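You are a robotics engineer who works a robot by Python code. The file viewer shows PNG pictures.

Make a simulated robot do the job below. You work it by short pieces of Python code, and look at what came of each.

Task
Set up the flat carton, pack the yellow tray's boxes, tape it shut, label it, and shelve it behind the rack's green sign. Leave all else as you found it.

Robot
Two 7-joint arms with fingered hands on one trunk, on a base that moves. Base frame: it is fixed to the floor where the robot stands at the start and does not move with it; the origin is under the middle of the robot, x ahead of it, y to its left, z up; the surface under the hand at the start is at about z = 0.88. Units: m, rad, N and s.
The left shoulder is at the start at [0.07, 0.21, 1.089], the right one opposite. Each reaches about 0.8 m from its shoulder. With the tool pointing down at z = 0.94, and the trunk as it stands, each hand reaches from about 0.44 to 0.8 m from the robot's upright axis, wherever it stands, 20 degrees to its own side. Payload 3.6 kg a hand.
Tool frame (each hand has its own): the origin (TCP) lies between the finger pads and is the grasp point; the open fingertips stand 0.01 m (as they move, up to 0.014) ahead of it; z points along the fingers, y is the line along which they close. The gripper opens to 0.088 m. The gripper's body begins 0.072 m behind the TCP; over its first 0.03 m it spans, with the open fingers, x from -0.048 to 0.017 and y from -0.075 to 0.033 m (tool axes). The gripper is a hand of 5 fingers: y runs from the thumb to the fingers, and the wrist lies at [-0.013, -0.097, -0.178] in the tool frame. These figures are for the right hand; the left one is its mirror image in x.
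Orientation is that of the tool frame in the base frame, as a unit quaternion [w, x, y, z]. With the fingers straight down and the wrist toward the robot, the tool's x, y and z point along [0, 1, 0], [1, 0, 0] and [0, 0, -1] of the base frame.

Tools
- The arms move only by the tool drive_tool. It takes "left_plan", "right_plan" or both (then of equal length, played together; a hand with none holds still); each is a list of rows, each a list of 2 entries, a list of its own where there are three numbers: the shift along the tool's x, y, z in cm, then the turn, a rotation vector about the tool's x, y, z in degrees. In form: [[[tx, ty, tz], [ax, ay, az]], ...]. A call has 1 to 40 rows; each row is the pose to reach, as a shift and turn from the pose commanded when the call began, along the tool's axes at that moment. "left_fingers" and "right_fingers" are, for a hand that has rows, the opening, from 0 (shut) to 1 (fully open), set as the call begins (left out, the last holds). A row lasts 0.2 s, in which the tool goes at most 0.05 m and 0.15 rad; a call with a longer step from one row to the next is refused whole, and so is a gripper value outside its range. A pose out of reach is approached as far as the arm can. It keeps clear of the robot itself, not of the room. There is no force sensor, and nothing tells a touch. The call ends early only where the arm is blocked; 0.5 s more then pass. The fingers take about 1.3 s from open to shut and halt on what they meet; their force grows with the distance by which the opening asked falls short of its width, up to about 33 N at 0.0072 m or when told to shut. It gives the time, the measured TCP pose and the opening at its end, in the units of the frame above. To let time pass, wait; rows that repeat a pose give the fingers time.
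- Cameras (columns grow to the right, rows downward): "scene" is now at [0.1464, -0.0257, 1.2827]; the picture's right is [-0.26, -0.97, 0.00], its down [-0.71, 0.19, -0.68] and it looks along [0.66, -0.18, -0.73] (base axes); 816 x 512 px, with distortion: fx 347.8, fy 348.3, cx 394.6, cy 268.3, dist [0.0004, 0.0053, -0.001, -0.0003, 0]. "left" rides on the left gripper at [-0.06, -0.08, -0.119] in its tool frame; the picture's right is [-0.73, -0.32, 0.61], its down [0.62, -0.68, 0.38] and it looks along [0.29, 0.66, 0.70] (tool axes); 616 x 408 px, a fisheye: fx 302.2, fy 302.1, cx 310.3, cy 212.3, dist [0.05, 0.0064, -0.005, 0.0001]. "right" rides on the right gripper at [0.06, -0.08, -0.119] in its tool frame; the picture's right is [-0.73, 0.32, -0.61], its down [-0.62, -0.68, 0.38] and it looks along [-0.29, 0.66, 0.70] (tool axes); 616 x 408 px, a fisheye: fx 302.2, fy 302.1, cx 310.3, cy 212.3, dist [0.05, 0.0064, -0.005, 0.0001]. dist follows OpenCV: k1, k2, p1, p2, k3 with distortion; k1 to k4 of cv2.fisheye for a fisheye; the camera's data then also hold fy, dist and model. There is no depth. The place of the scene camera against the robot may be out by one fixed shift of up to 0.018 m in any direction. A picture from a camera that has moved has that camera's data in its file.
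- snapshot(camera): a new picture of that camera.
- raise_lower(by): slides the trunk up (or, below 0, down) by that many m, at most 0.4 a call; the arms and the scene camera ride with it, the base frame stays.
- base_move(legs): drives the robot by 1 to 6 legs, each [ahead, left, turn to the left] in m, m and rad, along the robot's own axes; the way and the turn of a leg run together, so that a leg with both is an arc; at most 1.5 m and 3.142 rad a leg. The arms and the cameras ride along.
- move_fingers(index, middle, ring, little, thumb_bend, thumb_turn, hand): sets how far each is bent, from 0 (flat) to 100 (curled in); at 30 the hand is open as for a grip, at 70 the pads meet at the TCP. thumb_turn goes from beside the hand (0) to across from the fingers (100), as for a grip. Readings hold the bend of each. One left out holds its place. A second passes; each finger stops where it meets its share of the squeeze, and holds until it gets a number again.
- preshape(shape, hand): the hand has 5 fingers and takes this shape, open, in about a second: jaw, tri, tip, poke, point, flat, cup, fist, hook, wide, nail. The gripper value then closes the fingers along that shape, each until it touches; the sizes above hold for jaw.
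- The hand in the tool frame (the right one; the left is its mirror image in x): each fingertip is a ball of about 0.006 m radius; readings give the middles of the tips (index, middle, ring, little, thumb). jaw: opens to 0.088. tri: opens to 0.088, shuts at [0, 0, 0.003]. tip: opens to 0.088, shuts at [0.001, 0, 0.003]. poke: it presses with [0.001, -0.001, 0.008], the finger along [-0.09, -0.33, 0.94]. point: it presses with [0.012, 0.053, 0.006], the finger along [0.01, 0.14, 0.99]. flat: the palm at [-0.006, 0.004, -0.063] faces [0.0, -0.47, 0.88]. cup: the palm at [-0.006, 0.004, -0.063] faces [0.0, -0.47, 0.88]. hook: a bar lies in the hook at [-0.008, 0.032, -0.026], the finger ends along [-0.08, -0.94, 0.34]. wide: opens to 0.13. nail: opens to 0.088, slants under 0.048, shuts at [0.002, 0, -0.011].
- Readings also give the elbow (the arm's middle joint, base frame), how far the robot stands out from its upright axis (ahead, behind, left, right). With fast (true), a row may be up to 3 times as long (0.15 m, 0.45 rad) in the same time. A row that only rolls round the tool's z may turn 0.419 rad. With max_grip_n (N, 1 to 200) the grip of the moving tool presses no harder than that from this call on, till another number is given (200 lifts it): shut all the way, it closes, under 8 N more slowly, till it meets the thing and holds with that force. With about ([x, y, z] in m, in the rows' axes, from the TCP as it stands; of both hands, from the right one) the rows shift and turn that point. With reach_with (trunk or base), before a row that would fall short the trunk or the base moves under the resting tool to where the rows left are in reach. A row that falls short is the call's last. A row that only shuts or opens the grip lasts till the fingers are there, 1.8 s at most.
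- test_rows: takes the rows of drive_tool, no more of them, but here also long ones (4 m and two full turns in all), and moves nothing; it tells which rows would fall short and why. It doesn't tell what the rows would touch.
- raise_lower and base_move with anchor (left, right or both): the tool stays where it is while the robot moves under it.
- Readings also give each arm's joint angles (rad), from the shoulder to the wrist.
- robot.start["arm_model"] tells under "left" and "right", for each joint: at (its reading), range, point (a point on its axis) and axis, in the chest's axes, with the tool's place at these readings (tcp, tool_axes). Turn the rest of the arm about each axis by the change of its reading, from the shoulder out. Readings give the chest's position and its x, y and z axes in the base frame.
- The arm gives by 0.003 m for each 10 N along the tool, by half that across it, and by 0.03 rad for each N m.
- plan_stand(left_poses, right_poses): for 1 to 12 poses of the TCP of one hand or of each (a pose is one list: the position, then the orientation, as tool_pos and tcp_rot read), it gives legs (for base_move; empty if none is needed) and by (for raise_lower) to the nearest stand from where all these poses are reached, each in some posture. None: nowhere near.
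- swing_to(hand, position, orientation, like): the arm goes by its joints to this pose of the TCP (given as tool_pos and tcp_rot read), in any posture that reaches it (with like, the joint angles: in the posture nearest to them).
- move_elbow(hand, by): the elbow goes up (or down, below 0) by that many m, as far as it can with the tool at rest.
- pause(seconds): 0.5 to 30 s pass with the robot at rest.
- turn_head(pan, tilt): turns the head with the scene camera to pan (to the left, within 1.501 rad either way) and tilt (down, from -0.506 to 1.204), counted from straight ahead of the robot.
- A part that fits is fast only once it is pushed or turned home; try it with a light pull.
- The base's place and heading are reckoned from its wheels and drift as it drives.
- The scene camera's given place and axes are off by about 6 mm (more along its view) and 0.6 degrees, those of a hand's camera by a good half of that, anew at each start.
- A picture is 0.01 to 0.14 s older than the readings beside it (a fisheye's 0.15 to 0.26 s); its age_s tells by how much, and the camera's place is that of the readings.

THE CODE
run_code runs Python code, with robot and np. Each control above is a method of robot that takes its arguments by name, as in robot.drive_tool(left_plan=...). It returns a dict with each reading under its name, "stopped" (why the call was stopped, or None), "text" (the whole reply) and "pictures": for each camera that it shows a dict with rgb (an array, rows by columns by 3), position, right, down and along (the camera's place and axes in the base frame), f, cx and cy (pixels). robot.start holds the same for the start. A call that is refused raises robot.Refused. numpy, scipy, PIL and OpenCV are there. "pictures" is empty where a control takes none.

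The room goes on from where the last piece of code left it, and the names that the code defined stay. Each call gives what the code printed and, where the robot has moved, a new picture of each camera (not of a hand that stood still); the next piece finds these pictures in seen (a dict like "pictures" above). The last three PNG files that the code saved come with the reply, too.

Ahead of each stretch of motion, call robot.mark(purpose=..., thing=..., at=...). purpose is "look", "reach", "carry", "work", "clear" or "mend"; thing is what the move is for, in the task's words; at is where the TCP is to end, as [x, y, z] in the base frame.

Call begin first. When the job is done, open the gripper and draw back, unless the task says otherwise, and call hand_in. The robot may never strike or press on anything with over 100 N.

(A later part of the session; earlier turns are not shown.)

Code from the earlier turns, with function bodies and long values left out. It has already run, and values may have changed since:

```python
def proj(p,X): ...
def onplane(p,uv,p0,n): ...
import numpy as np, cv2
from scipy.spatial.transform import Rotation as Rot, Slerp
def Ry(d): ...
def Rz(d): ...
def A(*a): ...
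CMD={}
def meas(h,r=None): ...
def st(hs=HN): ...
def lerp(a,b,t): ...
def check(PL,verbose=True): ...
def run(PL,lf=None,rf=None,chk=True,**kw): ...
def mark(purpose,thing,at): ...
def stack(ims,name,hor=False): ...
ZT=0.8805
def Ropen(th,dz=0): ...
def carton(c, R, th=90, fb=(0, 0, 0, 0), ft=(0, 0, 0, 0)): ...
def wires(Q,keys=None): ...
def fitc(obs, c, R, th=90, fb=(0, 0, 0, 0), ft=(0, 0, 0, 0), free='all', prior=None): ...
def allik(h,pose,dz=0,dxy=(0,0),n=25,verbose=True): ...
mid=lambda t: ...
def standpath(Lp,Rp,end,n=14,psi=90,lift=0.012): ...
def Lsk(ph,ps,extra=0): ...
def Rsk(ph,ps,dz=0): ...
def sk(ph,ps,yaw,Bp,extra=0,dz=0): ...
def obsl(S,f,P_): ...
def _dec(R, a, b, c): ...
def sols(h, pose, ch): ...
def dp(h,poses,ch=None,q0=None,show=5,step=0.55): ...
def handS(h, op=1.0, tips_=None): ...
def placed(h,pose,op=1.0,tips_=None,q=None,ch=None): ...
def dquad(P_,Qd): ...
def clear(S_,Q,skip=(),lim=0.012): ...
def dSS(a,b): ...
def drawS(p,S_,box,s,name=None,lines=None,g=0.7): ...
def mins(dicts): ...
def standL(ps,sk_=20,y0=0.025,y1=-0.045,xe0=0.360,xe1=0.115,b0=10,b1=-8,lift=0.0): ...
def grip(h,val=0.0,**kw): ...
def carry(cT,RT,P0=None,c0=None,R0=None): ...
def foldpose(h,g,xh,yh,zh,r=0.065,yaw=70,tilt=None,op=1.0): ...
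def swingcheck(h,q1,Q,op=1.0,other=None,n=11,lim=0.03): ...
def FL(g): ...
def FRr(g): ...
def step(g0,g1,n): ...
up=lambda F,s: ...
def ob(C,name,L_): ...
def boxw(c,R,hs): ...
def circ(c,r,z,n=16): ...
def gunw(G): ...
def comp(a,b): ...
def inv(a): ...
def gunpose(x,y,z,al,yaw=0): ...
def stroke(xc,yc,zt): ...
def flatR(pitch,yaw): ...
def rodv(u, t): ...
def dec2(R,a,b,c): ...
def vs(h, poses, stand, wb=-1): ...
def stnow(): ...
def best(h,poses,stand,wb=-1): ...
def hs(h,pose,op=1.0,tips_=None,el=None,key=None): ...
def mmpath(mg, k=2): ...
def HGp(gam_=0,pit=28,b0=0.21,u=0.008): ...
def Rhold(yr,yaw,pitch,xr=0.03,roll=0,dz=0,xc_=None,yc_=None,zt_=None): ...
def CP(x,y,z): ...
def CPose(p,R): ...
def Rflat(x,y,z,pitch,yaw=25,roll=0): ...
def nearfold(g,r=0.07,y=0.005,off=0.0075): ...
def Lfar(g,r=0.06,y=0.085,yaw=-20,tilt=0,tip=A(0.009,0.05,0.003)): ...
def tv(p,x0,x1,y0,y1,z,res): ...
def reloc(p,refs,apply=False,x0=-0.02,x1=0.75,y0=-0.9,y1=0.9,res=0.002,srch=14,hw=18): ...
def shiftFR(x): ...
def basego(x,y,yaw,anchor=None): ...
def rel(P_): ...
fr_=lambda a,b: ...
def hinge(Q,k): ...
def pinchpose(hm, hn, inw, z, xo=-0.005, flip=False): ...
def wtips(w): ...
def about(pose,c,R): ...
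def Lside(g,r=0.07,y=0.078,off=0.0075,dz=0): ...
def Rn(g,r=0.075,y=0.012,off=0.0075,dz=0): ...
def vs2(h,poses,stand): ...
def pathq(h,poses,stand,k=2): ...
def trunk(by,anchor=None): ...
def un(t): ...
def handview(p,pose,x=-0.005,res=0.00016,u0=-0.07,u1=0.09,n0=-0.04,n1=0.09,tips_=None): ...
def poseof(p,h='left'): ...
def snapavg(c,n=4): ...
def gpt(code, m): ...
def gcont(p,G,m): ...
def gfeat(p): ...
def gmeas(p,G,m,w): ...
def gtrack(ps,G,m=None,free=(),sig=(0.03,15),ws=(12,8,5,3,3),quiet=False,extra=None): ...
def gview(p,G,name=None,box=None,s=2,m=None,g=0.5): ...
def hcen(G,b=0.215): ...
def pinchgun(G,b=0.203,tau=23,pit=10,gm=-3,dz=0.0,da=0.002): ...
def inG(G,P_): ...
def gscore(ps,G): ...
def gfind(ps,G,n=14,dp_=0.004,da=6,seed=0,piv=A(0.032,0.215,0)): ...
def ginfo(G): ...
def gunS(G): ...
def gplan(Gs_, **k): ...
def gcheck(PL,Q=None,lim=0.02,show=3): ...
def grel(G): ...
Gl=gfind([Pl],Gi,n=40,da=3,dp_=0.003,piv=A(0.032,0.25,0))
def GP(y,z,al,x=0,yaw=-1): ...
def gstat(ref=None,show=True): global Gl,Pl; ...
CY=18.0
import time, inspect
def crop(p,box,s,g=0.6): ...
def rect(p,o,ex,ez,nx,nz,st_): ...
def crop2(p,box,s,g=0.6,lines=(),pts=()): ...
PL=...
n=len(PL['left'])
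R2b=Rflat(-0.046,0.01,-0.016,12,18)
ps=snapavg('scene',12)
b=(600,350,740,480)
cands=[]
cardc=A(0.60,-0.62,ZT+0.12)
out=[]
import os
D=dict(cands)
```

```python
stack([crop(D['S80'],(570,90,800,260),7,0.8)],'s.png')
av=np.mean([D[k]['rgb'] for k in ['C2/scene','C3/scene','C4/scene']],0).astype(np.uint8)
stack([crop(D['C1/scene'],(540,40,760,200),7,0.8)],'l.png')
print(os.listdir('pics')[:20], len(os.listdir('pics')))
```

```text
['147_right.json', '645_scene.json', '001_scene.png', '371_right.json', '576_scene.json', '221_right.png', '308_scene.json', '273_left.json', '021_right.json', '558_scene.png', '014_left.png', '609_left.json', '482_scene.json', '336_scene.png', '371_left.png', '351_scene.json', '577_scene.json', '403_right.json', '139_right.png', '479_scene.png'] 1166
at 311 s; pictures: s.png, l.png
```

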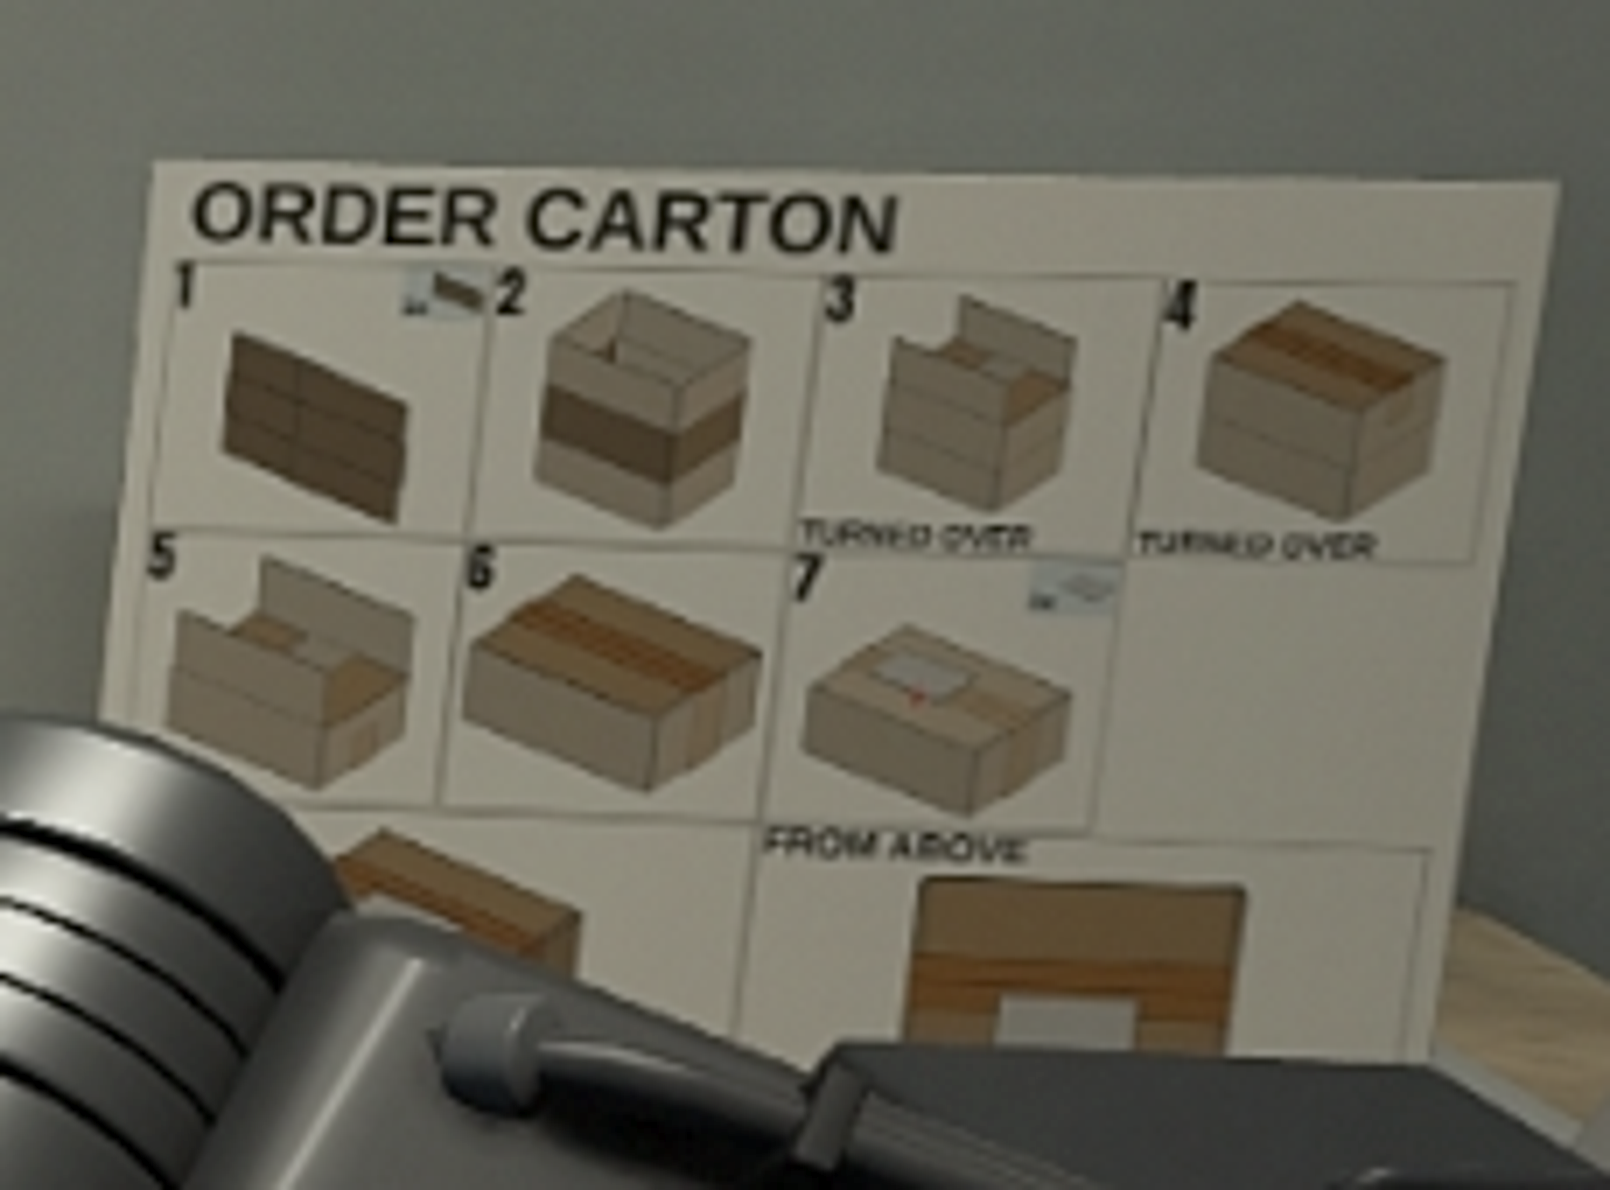

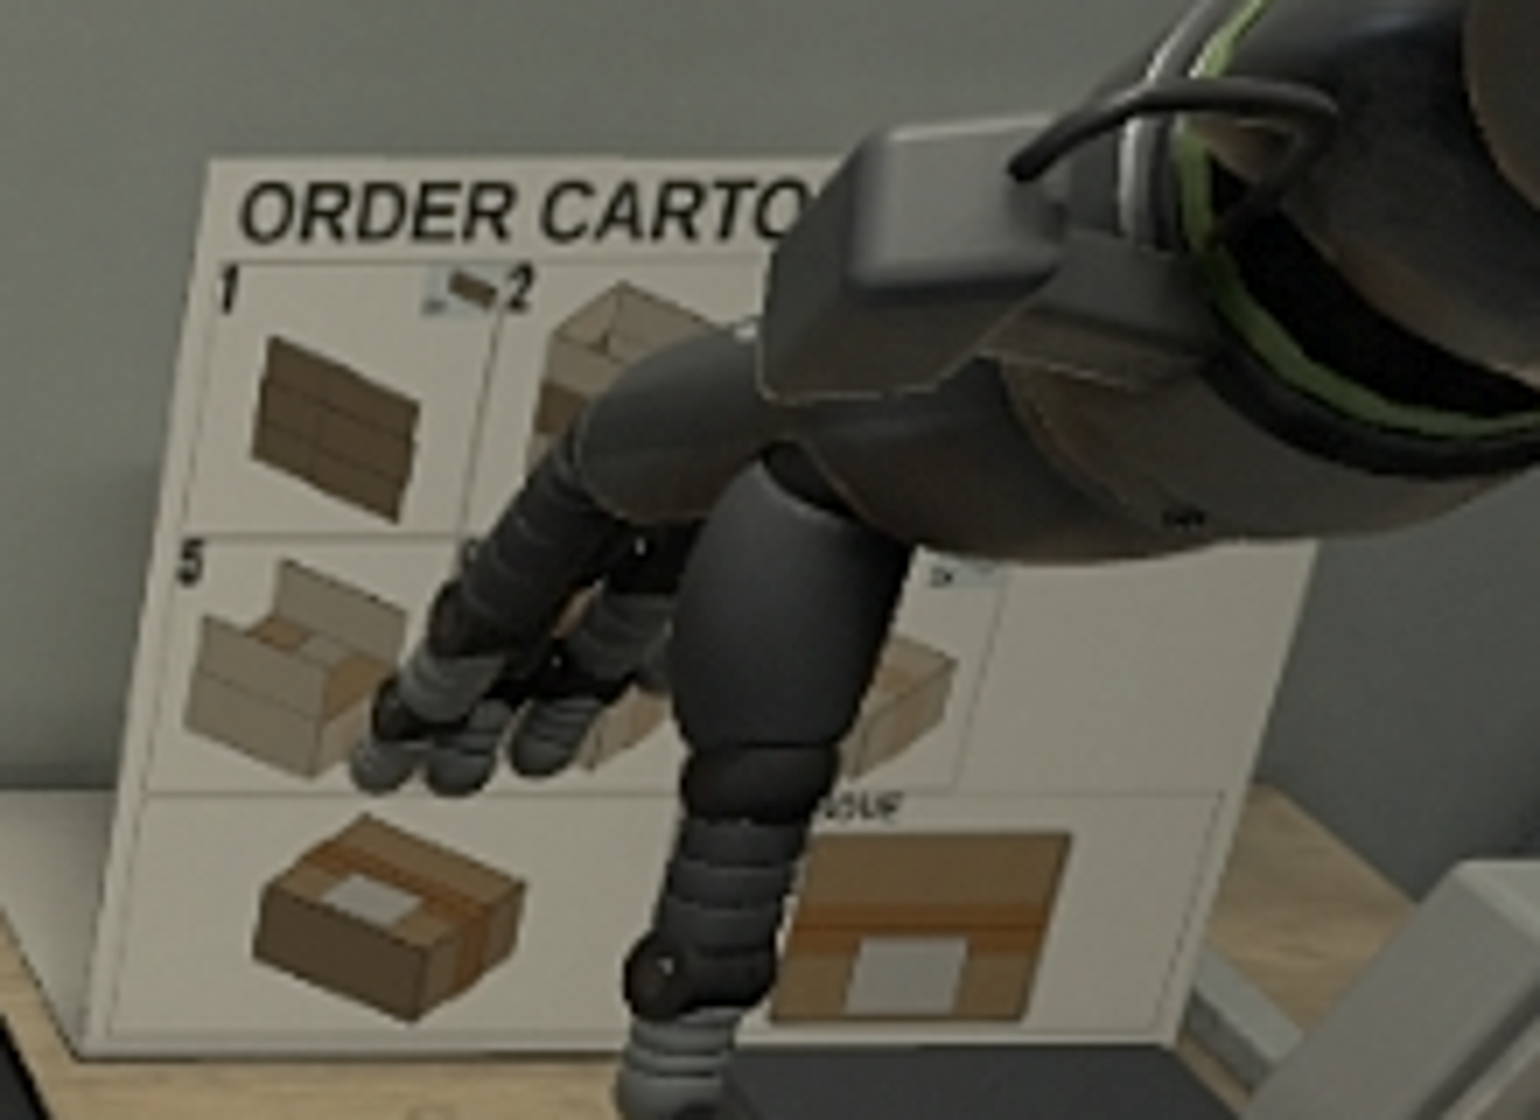

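```python
H=comp(inv(Gl),meas('left'))
print(ginfo(Gl))
PL=gplan([GP(0.1405,-0.05,32,x=-0.002,yaw=-2),GP(0.140,-0.045,60,x=-0.002,yaw=-2)],v=0.012,w=6,blend=0.003)
print(len(PL['left']),check(PL))
mark('work','cut the tape with the tape gun',PL['left'][-1][0])
run(PL); gstat(); st()
ps=snapavg('scene',12)
b=(600,350,740,480)
stack([crop2(ps,b,8,0.5)],'s.png',True)
```

```text
hand in gun: p [ 0.0461  0.2226 -0.0488] yaw,tau,pit [-23.2   5.5  11. ]
[[-0.0013  0.223  -0.0271]
 [-0.0014  0.2387 -0.0205]
 [ 0.0024  0.2528 -0.0207]
 [ 0.0092  0.2596 -0.0201]
 [ 0.0068  0.1982 -0.04  ]]
handle centre in tool [[-0.031, 0.0046, -0.046], [-0.0035, -0.0065, -0.0509], [0.0239, -0.0176, -0.0558]]
(array([ 0.0461,  0.2226, -0.0488]), array([[ 0.3922,  0.9093,  0.1389],
       [ 0.9148, -0.3698, -0.1623],
       [-0.0962,  0.1907, -0.9769]]))
9 rows: every row is in reach
9 True
cmd [-0.002  0.14  -0.045] arm [ 0.0003  0.1414 -0.0444] seen [-0.0032  0.1574 -0.0489] wrist deg [-0.3 -0.4 -0.1] grip deg [3.4 1.2 0.8] score 53
left p [0.1673 0.1704 1.2474] err mm [0.2 2.6 0.6] deg [-0.2 -0.5 -0.1] w 0.0167 bend [86.0, 91.0, 89.0, 86.0, 82.0, 87.0] 
   q [1.778, 1.738, -1.791, 2.073, 2.423, 0.045, -2.311] elbow [-0.273  0.394  1.261]
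right p [ 0.0681 -0.0884  1.0309] err mm [ 0.7  3.3 10.1] deg [ 2.5 -3.6 -0.2] w 0.0001 bend [0.0, 0.0, 0.0, 0.0, 32.0, 0.0] 
   q [1.192, 0.297, -1.473, 1.758, 0.557, -0.806, 0.803] elbow [-0.187 -0.446  1.16 ]
chest [-0.4552 -0.0909  1.2682] t 313.5
at 314 s; pictures: scene, right, left, s.png
```

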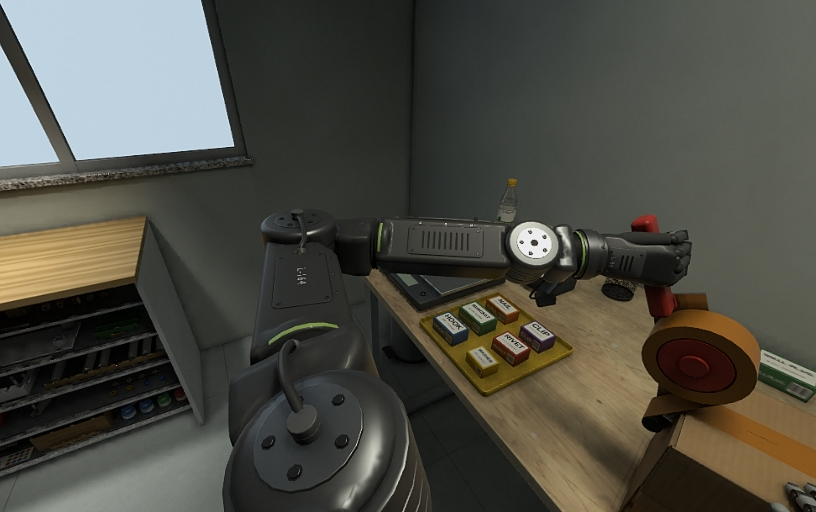

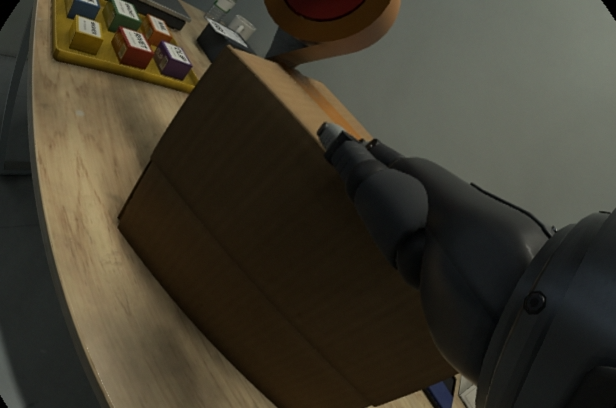

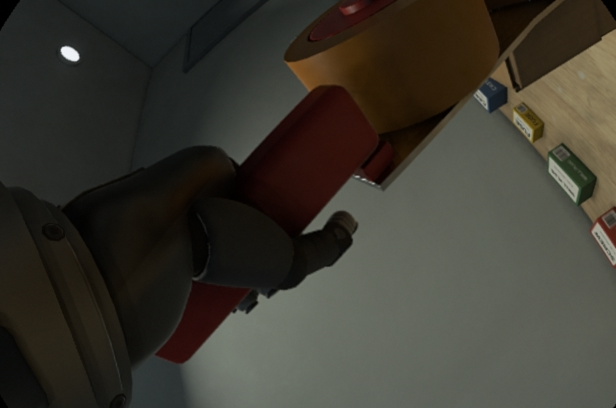

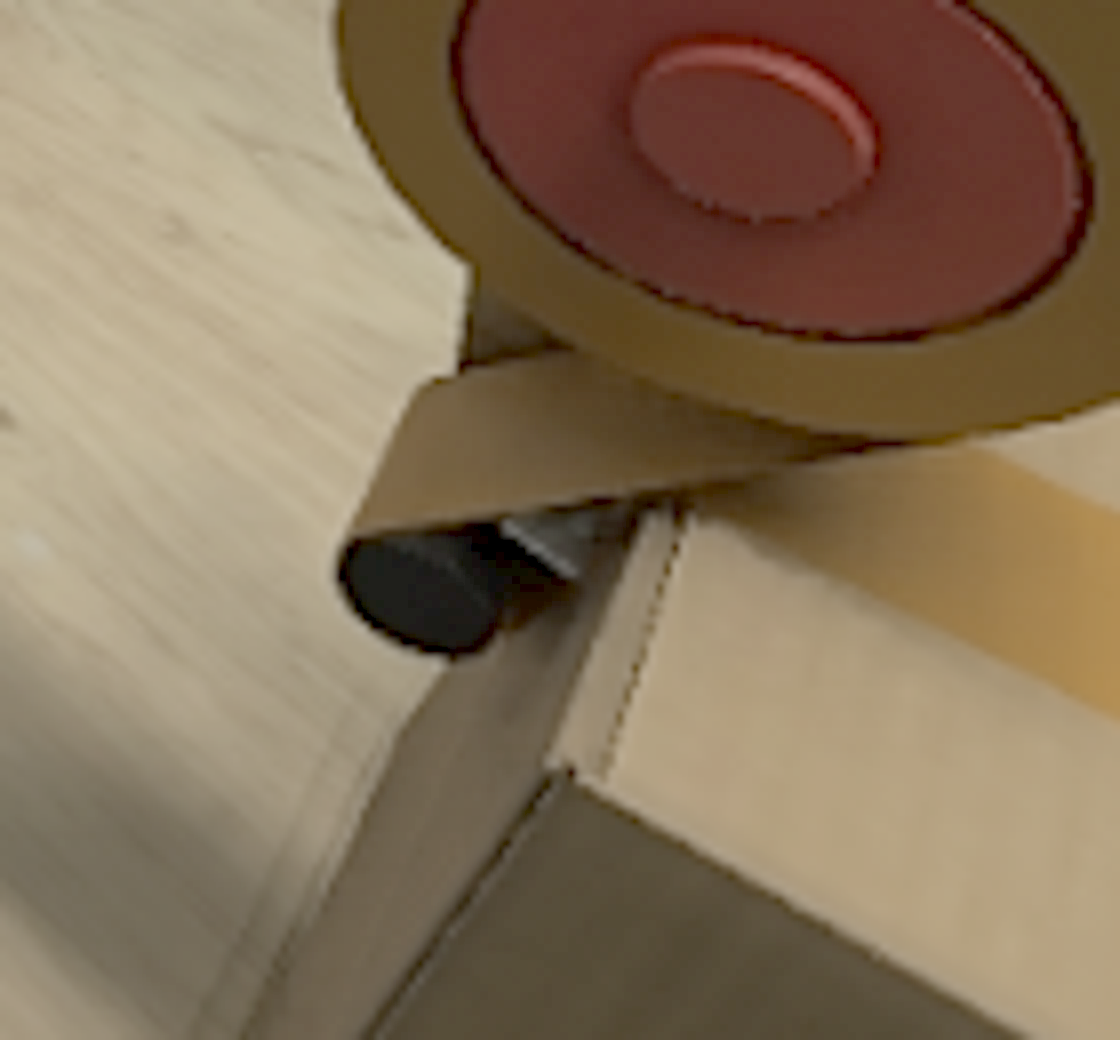

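```python
H=comp(inv(Gl),meas('left'))
PL=gplan([GP(0.185,-0.03,66,x=-0.002,yaw=-2),GP(0.21,0.03,72,x=-0.002,yaw=-2)],v=0.03,w=6,blend=0.02)
print(len(PL['left']),check(PL))
mark('clear','tape gun',PL['left'][-1][0])
run(PL); gstat(); st()
ps=snapavg('scene',12)
b=(600,350,740,480)
stack([crop2(ps,b,8,0.5)],'s.png',True)
```

```text
5 rows: every row is in reach
5 True
cmd [-0.002  0.21   0.03 ] arm [-0.0002  0.2116  0.0302] seen [-0.0005  0.2056  0.0322] wrist deg [-0.3 -0.1  0.2] grip deg [-0.7  0.1  0.3] score 48
left p [0.1595 0.1889 1.3333] err mm [0.3 3.1 0.2] deg [-0.2 -0.2  0.2] w 0.0167 bend [86.0, 91.0, 89.0, 86.0, 83.0, 87.0] 
   q [0.782, 1.873, -0.637, 2.016, 2.26, -0.14, -1.96] elbow [-0.29   0.386  1.338]
right p [ 0.0682 -0.0884  1.0297] err mm [0.9 3.3 8.9] deg [ 2.4 -3.6 -0. ] w 0.0001 bend [0.0, 0.0, 0.0, 0.0, 32.0, 0.0] 
   q [1.192, 0.297, -1.475, 1.758, 0.56, -0.805, 0.801] elbow [-0.187 -0.446  1.16 ]
chest [-0.4552 -0.0912  1.2683] t 315.2
at 315 s; pictures: scene, left, s.png
```

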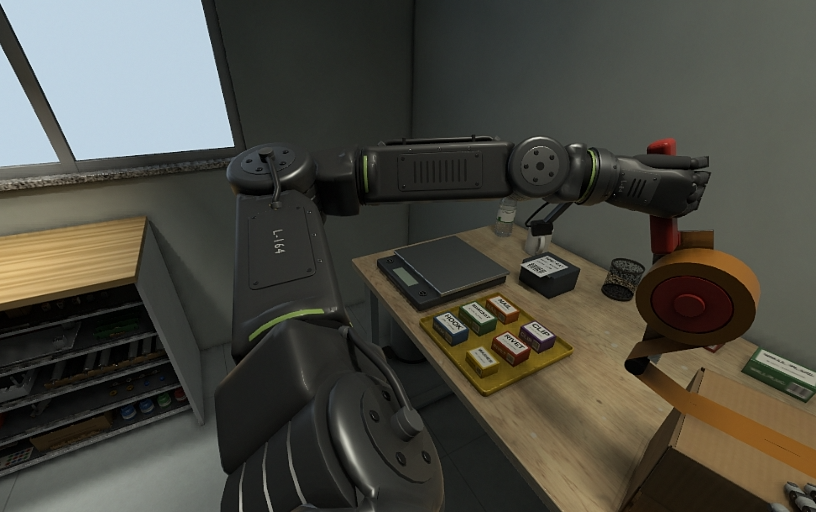

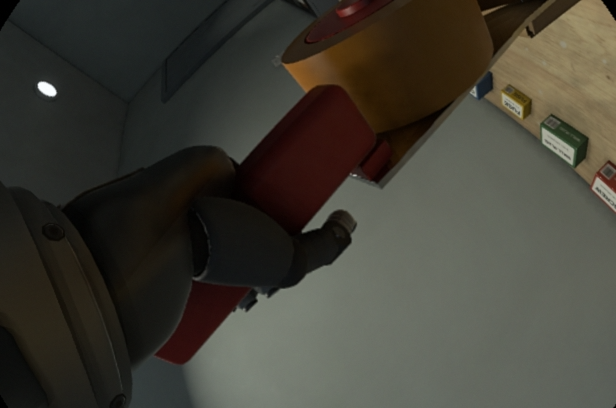

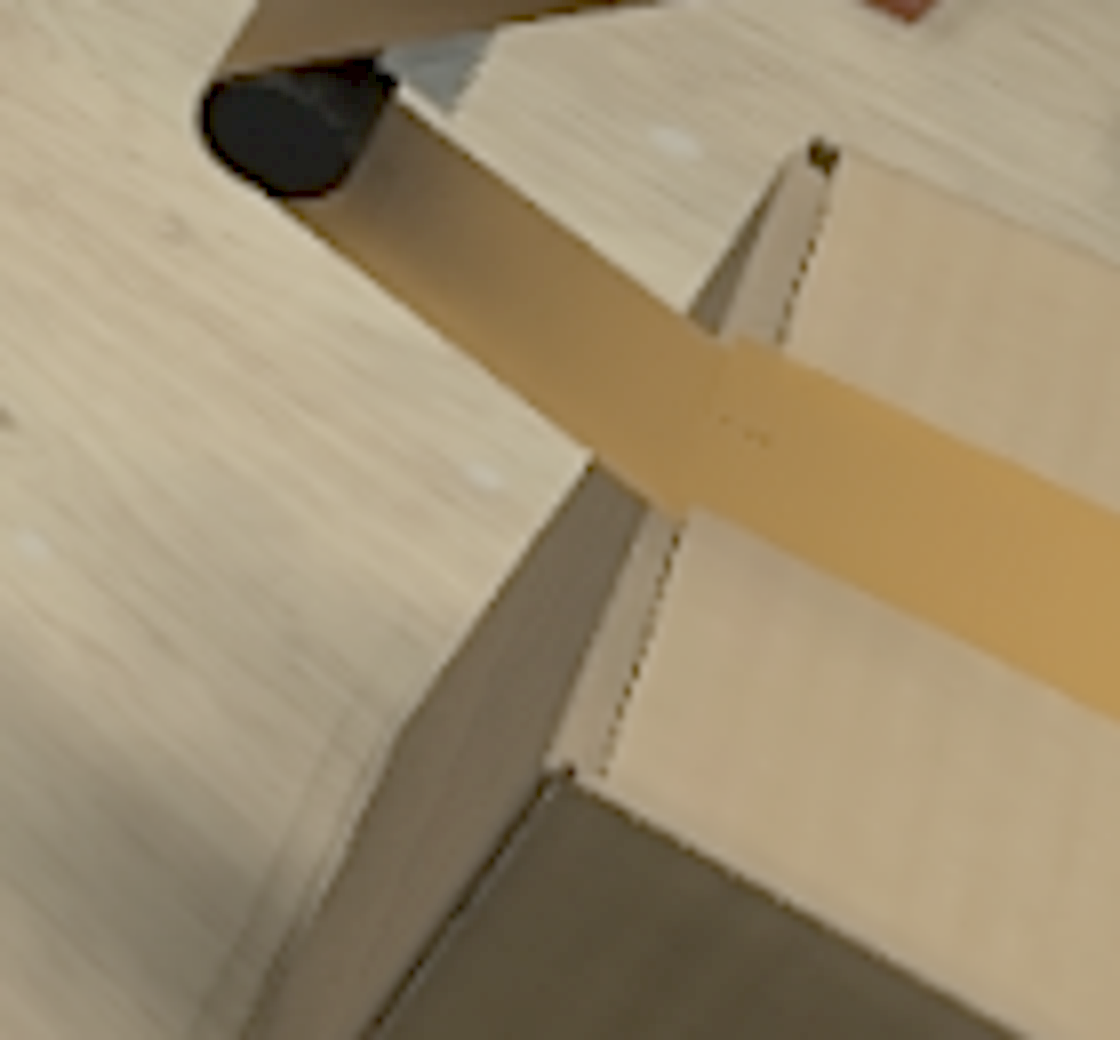

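```python
pl=snapavg('left',4); pr=snapavg('right',4)
Gs=gtrack([ps],Gl,ws=(8,5,3,3))
print(rel(Gs[0]), rel(Gl[0]))
def gab(p,G,uv,c):
    P_=onplane(p,uv,G[0]+G[1]@A(0,0,c),G[1][:,2]); return np.round((np.array(P_).reshape(-1,3)-G[0])@G[1],4)
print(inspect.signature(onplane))
b=(612,300,722,420)
L=[[Gs[0]+Gs[1]@A(a,bb,0.025) for bb in(-0.02,0.04)] for a in (0,0.01,0.02,0.03,0.04)]+[[Gs[0]+Gs[1]@A(a,bb,0.025) for a in(-0.01,0.04)] for bb in (-0.02,-0.01,0,0.01,0.02,0.03)]
stack([crop2(ps,b,7,0.5),crop2(ps,b,7,0.5,L)],'s.png',True)
stack([crop(pr,(150,0,400,150),6,0.55)],'r.png')
stack([crop(pl,(440,0,616,110),7,0.5)],'l.png')
```

```text
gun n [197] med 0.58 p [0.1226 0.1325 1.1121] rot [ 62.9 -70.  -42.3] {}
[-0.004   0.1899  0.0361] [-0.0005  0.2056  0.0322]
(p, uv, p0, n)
at 315 s; pictures: s.png, r.png, l.png
```

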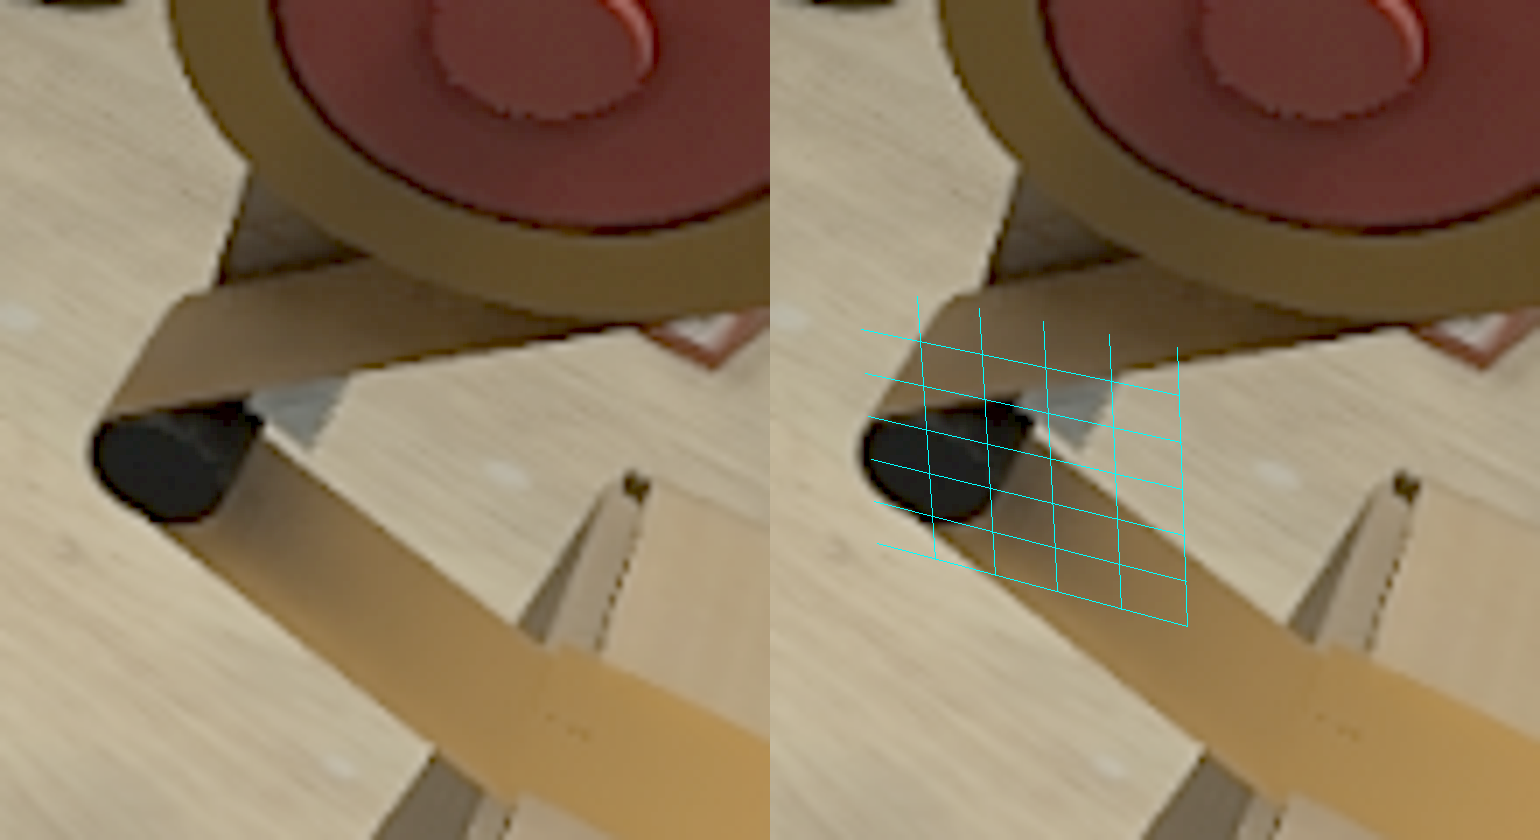

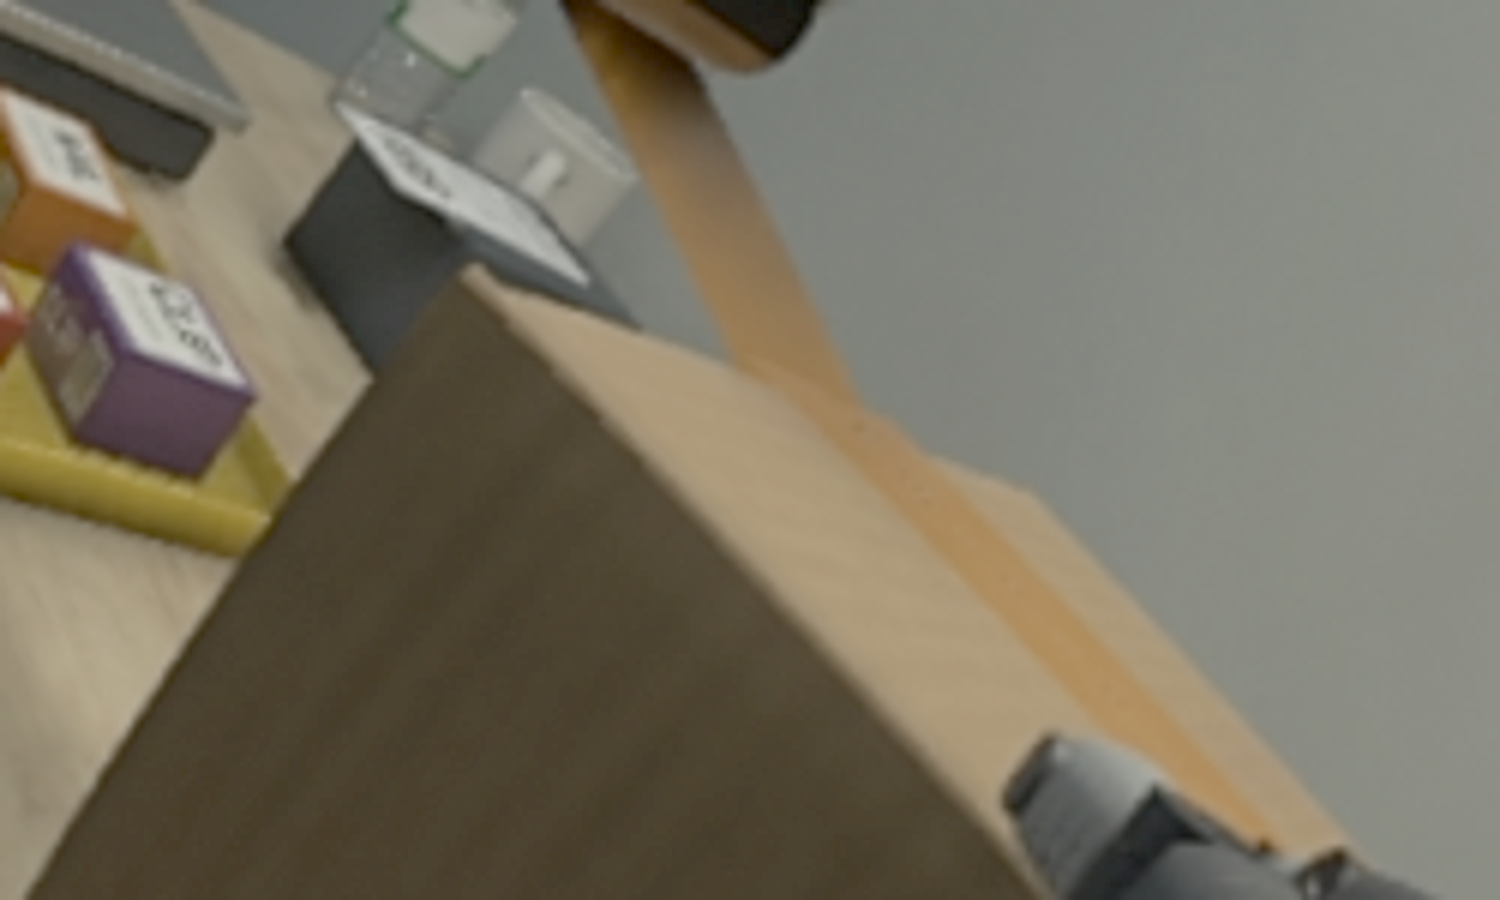

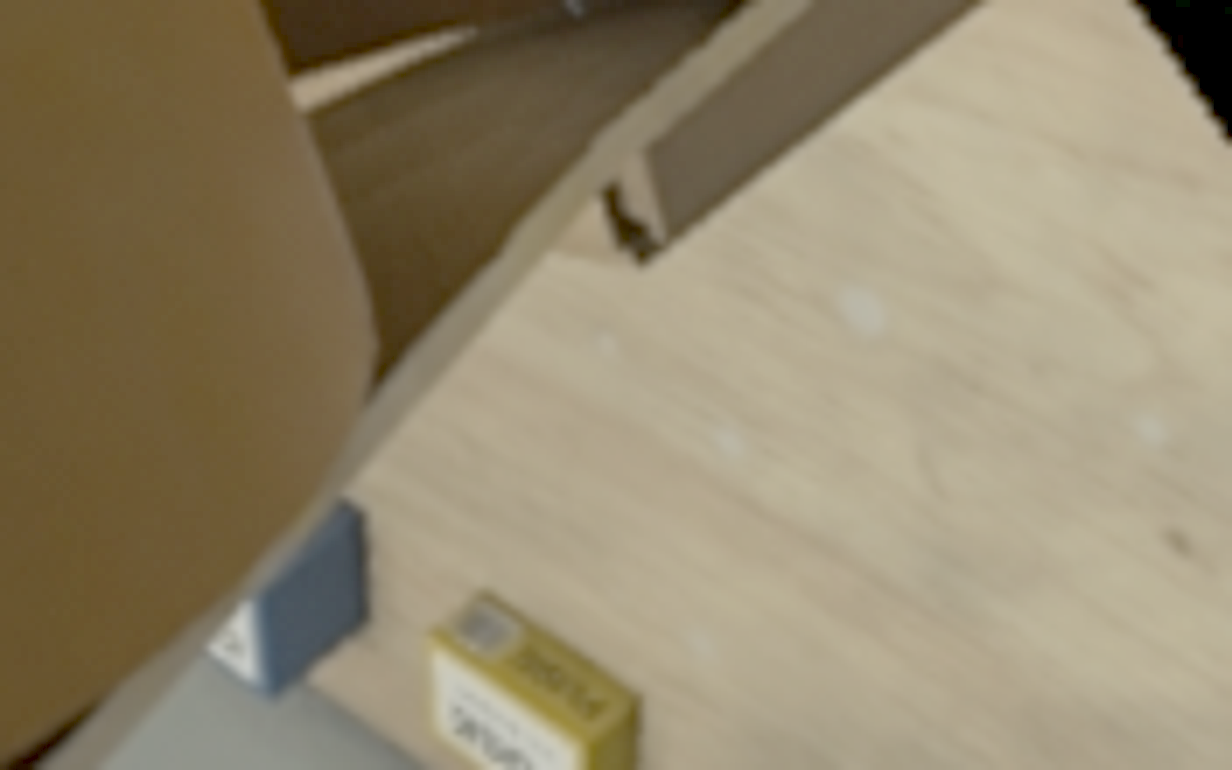

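```python
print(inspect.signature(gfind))
psc=dict(ps); psc['position']=ps['position']+Rz(CY)@A(0,0.006,0)
Gb=gtrack([pl,psc],Gs,ws=(8,5,3,3))
def gang(G): return np.round(Rot.from_matrix(Rz(-CY)@G[1]@Ry(90)).as_euler('xyz',degrees=True),1)
Gs2=gtrack([psc],Gb,ws=(3,3))
for G_ in (Gl,Gb,Gs2): print(rel(G_[0]),gang(G_),gscore([pl],G_),gscore([psc],G_))
stack([gview(pl,Gb,None,(180,0,616,408),2),gview(psc,Gb,None,(600,120,790,400),3)],'l.png',True)
```

```text
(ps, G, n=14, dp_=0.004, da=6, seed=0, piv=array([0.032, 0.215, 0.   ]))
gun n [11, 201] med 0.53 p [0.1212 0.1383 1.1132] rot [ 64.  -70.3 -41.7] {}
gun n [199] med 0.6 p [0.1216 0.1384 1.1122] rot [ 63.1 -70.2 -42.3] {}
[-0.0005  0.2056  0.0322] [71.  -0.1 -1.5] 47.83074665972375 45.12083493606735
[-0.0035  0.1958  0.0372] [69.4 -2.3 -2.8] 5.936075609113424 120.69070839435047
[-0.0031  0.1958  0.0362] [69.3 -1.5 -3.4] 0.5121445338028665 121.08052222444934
at 315 s; pictures: l.png
```

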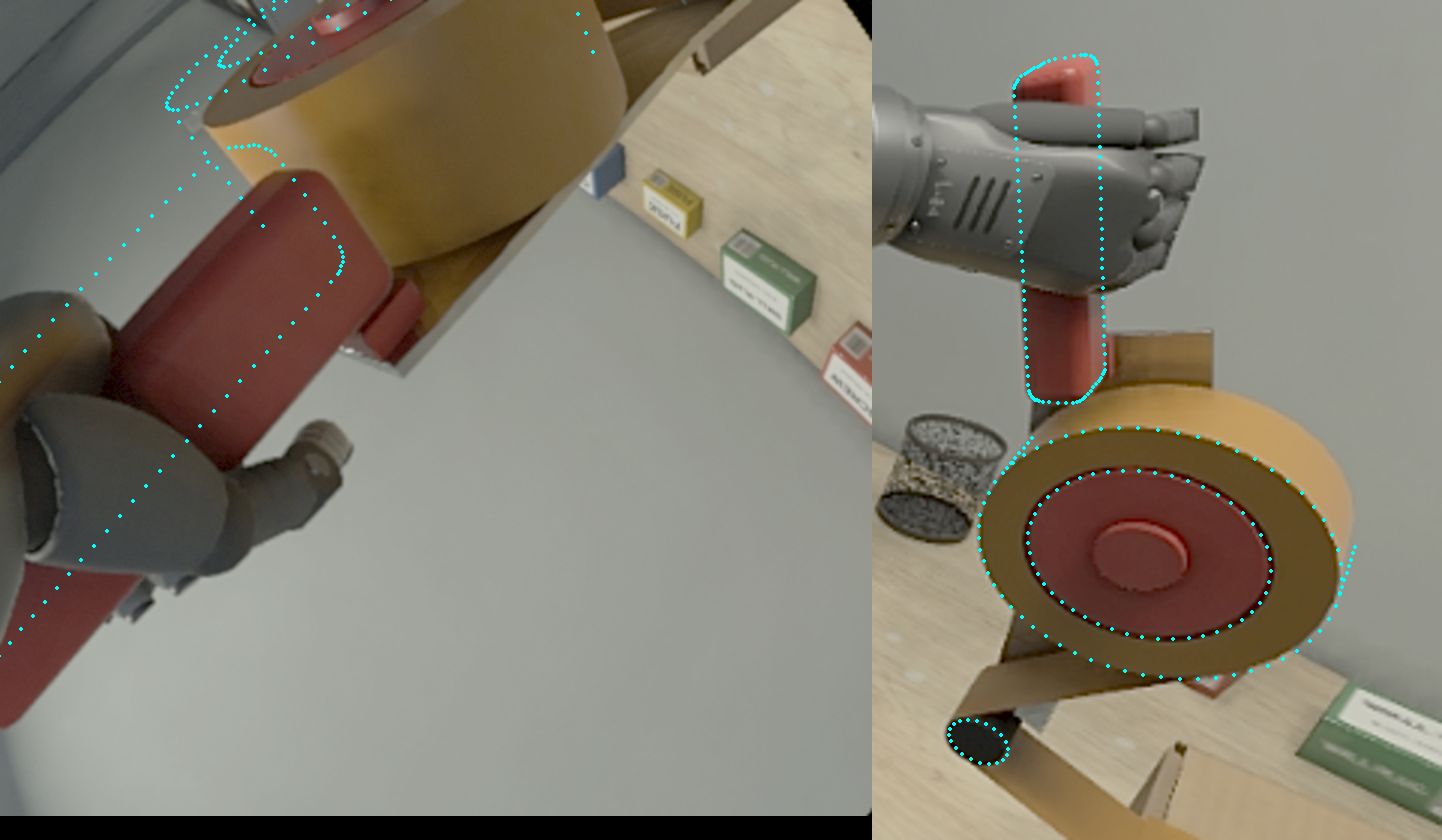

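```python
H=comp(inv(Gs2),meas('left'))
PL=gplan([GP(0.203,0.012,98,x=-0.002,yaw=-2),GP(0.218,0.011,120,x=-0.002,yaw=-2)],v=0.02,w=7,blend=0.01)
print(len(PL['left']),check(PL)); gcheck(PL)
```

```text
9 rows: every row is in reach
9 True
left min margin 0.21 max step 0.31 cost 99.4
   0 [ 0.14  1.28  0.43  2.01  1.42 -0.77 -1.49] 0.5 [-0.22  0.37  1.2 ]
   4 [ 1.12  1.17 -0.6   1.98  1.08 -1.15 -1.39] 0.26 [-0.14  0.33  1.23]
   8 [ 1.84  1.04 -1.57  1.89  1.07 -1.18 -1.29] 0.24 [-0.1   0.29  1.32]
9 rows {} (0.066, 'gun', 'index')
at 315 s; pictures: scene
```

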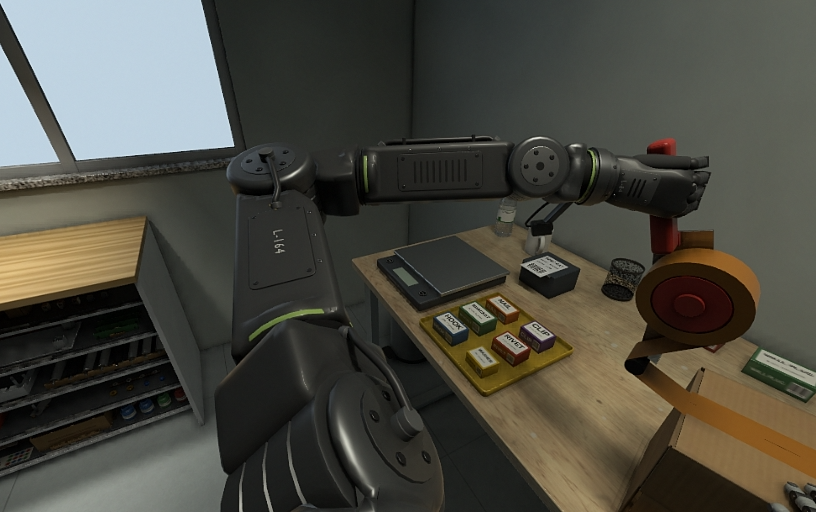

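```python
mark('work','cut the tape with the tape gun',PL['left'][-1][0])
run(PL); gstat(); st()
ps=snapavg('scene',8)
b=(600,330,816,500)
stack([crop2(ps,b,6,0.5)],'s.png',True)
```

```text
cmd [-0.002  0.218  0.011] arm [-0.0027  0.2173  0.0095] seen [0.0017 0.2172 0.0032] wrist deg [-0.6  0.  -0.1] grip deg [-2.  -1.4  3. ] score 65
left p [0.2078 0.0363 1.2567] err mm [-1.1  0.8  0.1] deg [-0.6 -0.2 -0.1] w 0.0159 bend [86.0, 91.0, 88.0, 86.0, 84.0, 84.0] 
   q [1.812, 1.065, -1.525, 1.913, 1.065, -1.187, -1.297] elbow [-0.107  0.294  1.313]
right p [ 0.0684 -0.0882  1.0299] err mm [1.  3.4 9.1] deg [ 2.5 -3.6 -0. ] w 0.0001 bend [0.0, 1.0, 0.0, 0.0, 32.0, 0.0] 
   q [1.208, 0.298, -1.489, 1.759, 0.557, -0.799, 0.819] elbow [-0.189 -0.447  1.166]
chest [-0.4537 -0.0926  1.2693] t 319.1
at 319 s; pictures: scene, left, s.png
```

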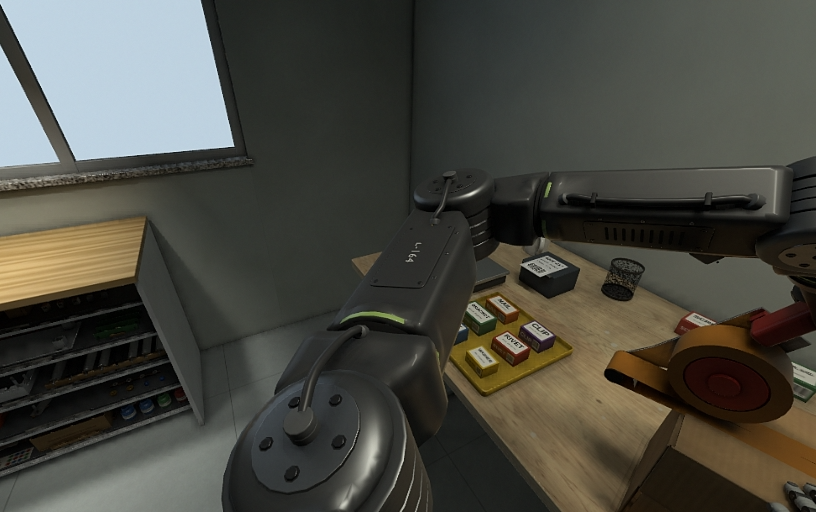

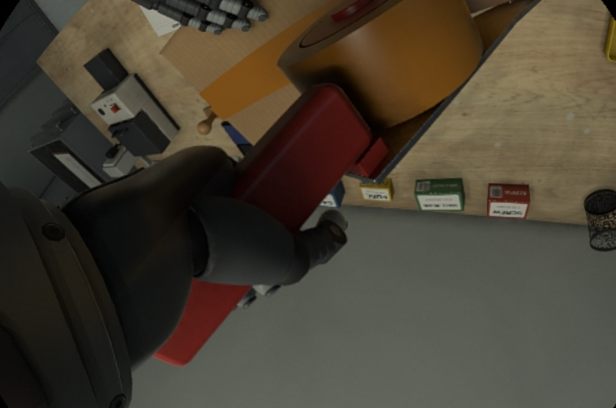

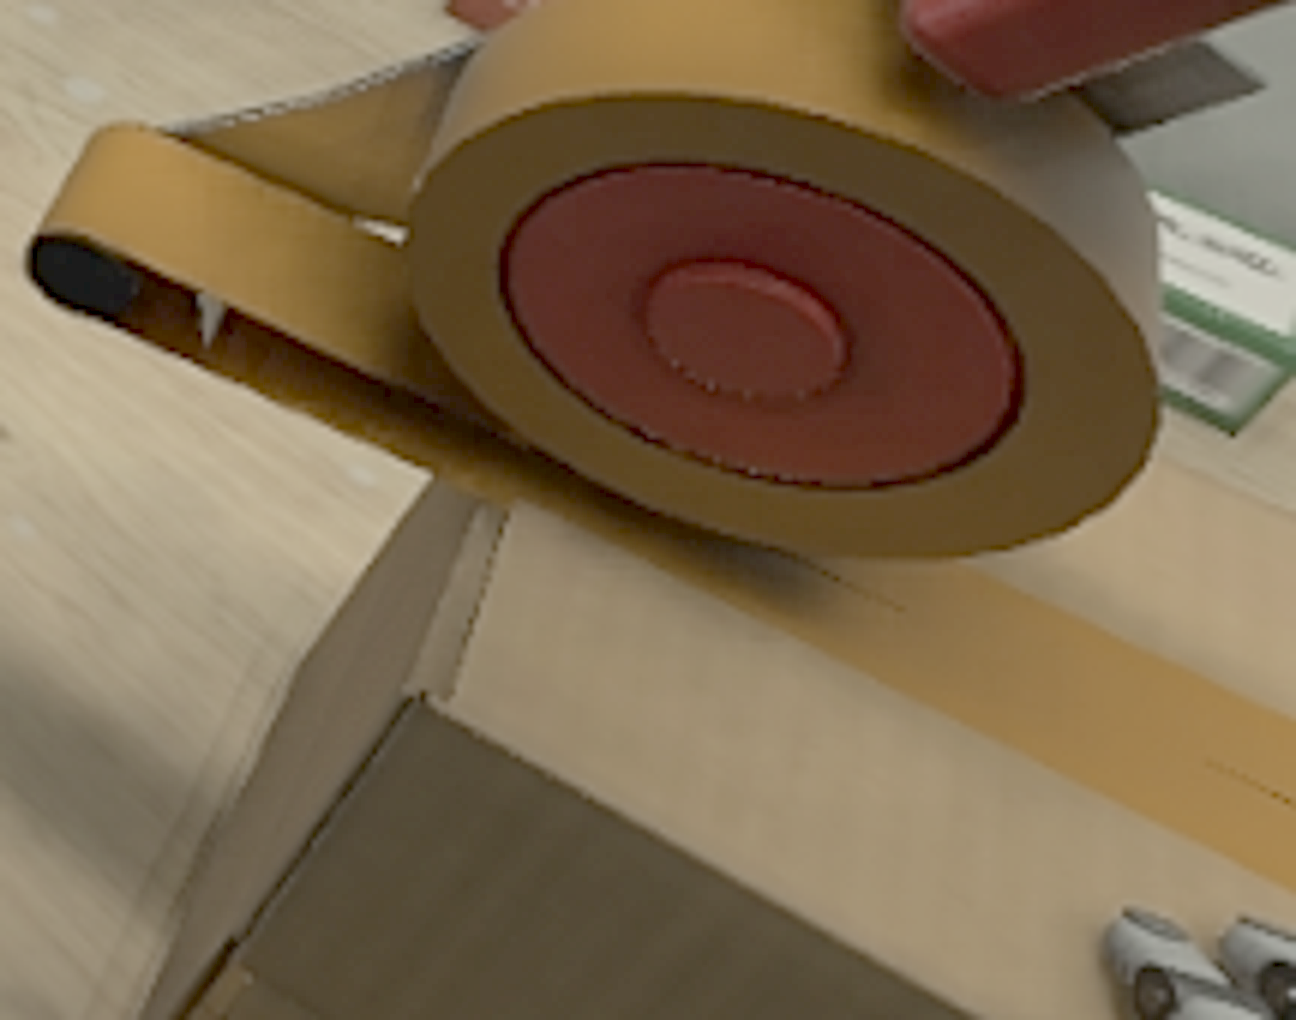

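```python
psc=dict(ps); psc['position']=ps['position']+Rz(CY)@A(0,0.006,0)
Gs2=gtrack([psc],Gl,ws=(10,6,3,3)); print(rel(Gs2[0]),gang(Gs2),gang(Gl))
def spanpose(l,inc,arel):
    al=90-inc+arel
    e=np.array([0.125+l*np.cos(np.radians(inc)),0.001-l*np.sin(np.radians(inc))]); b=np.array([np.cos(np.radians(al)),np.sin(np.radians(al))]); a=np.array([-b[1],b[0]])
    r=e+0.0115*b; c=r+0.0587*a+0.1047*b
    d=np.hypot(max(c[0]-0.131,0),max(c[1],0))-0.053
    return GP(r[0],r[1],al,x=0,yaw=-2),round(d,4),np.round(r,3),al
for a in [(0.11,3,31),(0.13,4,33),(0.15,6,36),(0.165,10,42),(0.175,14,48),(0.185,18,56)]: print(a,spanpose(*a)[1:])
```

```text
gun n [179] med 0.56 p [0.1173 0.1574 1.0766] rot [ 93.4 -37.3 -74.6] {}
[-0.0013  0.2152  0.0006] [117.2  -1.    1.2] [117.4  -1.4   1. ]
(0.11, 3, 31) (np.float64(0.0173), array([0.229, 0.005]), 118)
(0.13, 4, 33) (np.float64(0.014), array([0.249, 0.002]), 119)
(0.15, 6, 36) (np.float64(0.0132), array([ 0.268, -0.005]), 120)
(0.165, 10, 42) (np.float64(0.0072), array([ 0.281, -0.018]), 122)
(0.175, 14, 48) (np.float64(0.0018), array([ 0.288, -0.032]), 124)
(0.185, 18, 56) (np.float64(-0.0009), array([ 0.294, -0.047]), 128)
at 319 s; pictures: none, as the robot has not moved
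```

```python
H=comp(inv(Gs2),meas('left'))
PL=gplan([spanpose(*a)[0] for a in [(0.13,4,33),(0.158,7,38),(0.176,12,47)]],v=0.02,w=5,blend=0.01)
print(len(PL['left']),check(PL))
mark('work','cut the tape with the tape gun',PL['left'][-1][0])
run(PL); gstat(); st()
ps=snapavg('scene',8)
b=(520,310,760,490)
stack([crop2(ps,b,6,0.5)],'s.png',True)
```

```text
6 rows: every row is in reach
6 True
cmd [ 0.      0.2906 -0.0262] arm [-0.0002  0.2914 -0.026 ] seen [ 0.0029  0.2881 -0.0277] wrist deg [-0.3  0.3 -0.3] grip deg [-1.1 -0.5 -0.3] score 61
left p [0.1873 0.0834 1.2086] err mm [-0.8  1.1  0.7] deg [-0.3  0.2 -0.3] w 0.0158 bend [86.0, 91.0, 88.0, 86.0, 85.0, 83.0] 
   q [1.782, 1.222, -1.59, 2.012, 1.089, -1.157, -1.449] elbow [-0.139  0.326  1.296]
right p [ 0.0682 -0.0882  1.0297] err mm [0.9 3.5 8.9] deg [ 2.5 -3.6 -0. ] w 0.0805 bend [1.0, 0.0, 0.0, 0.0, 32.0, 0.0] 
   q [1.206, 0.298, -1.491, 1.759, 0.557, -0.799, 0.819] elbow [-0.189 -0.447  1.166]
chest [-0.454  -0.0924  1.2697] t 321.1
at 321 s; pictures: scene, right, left, s.png
```

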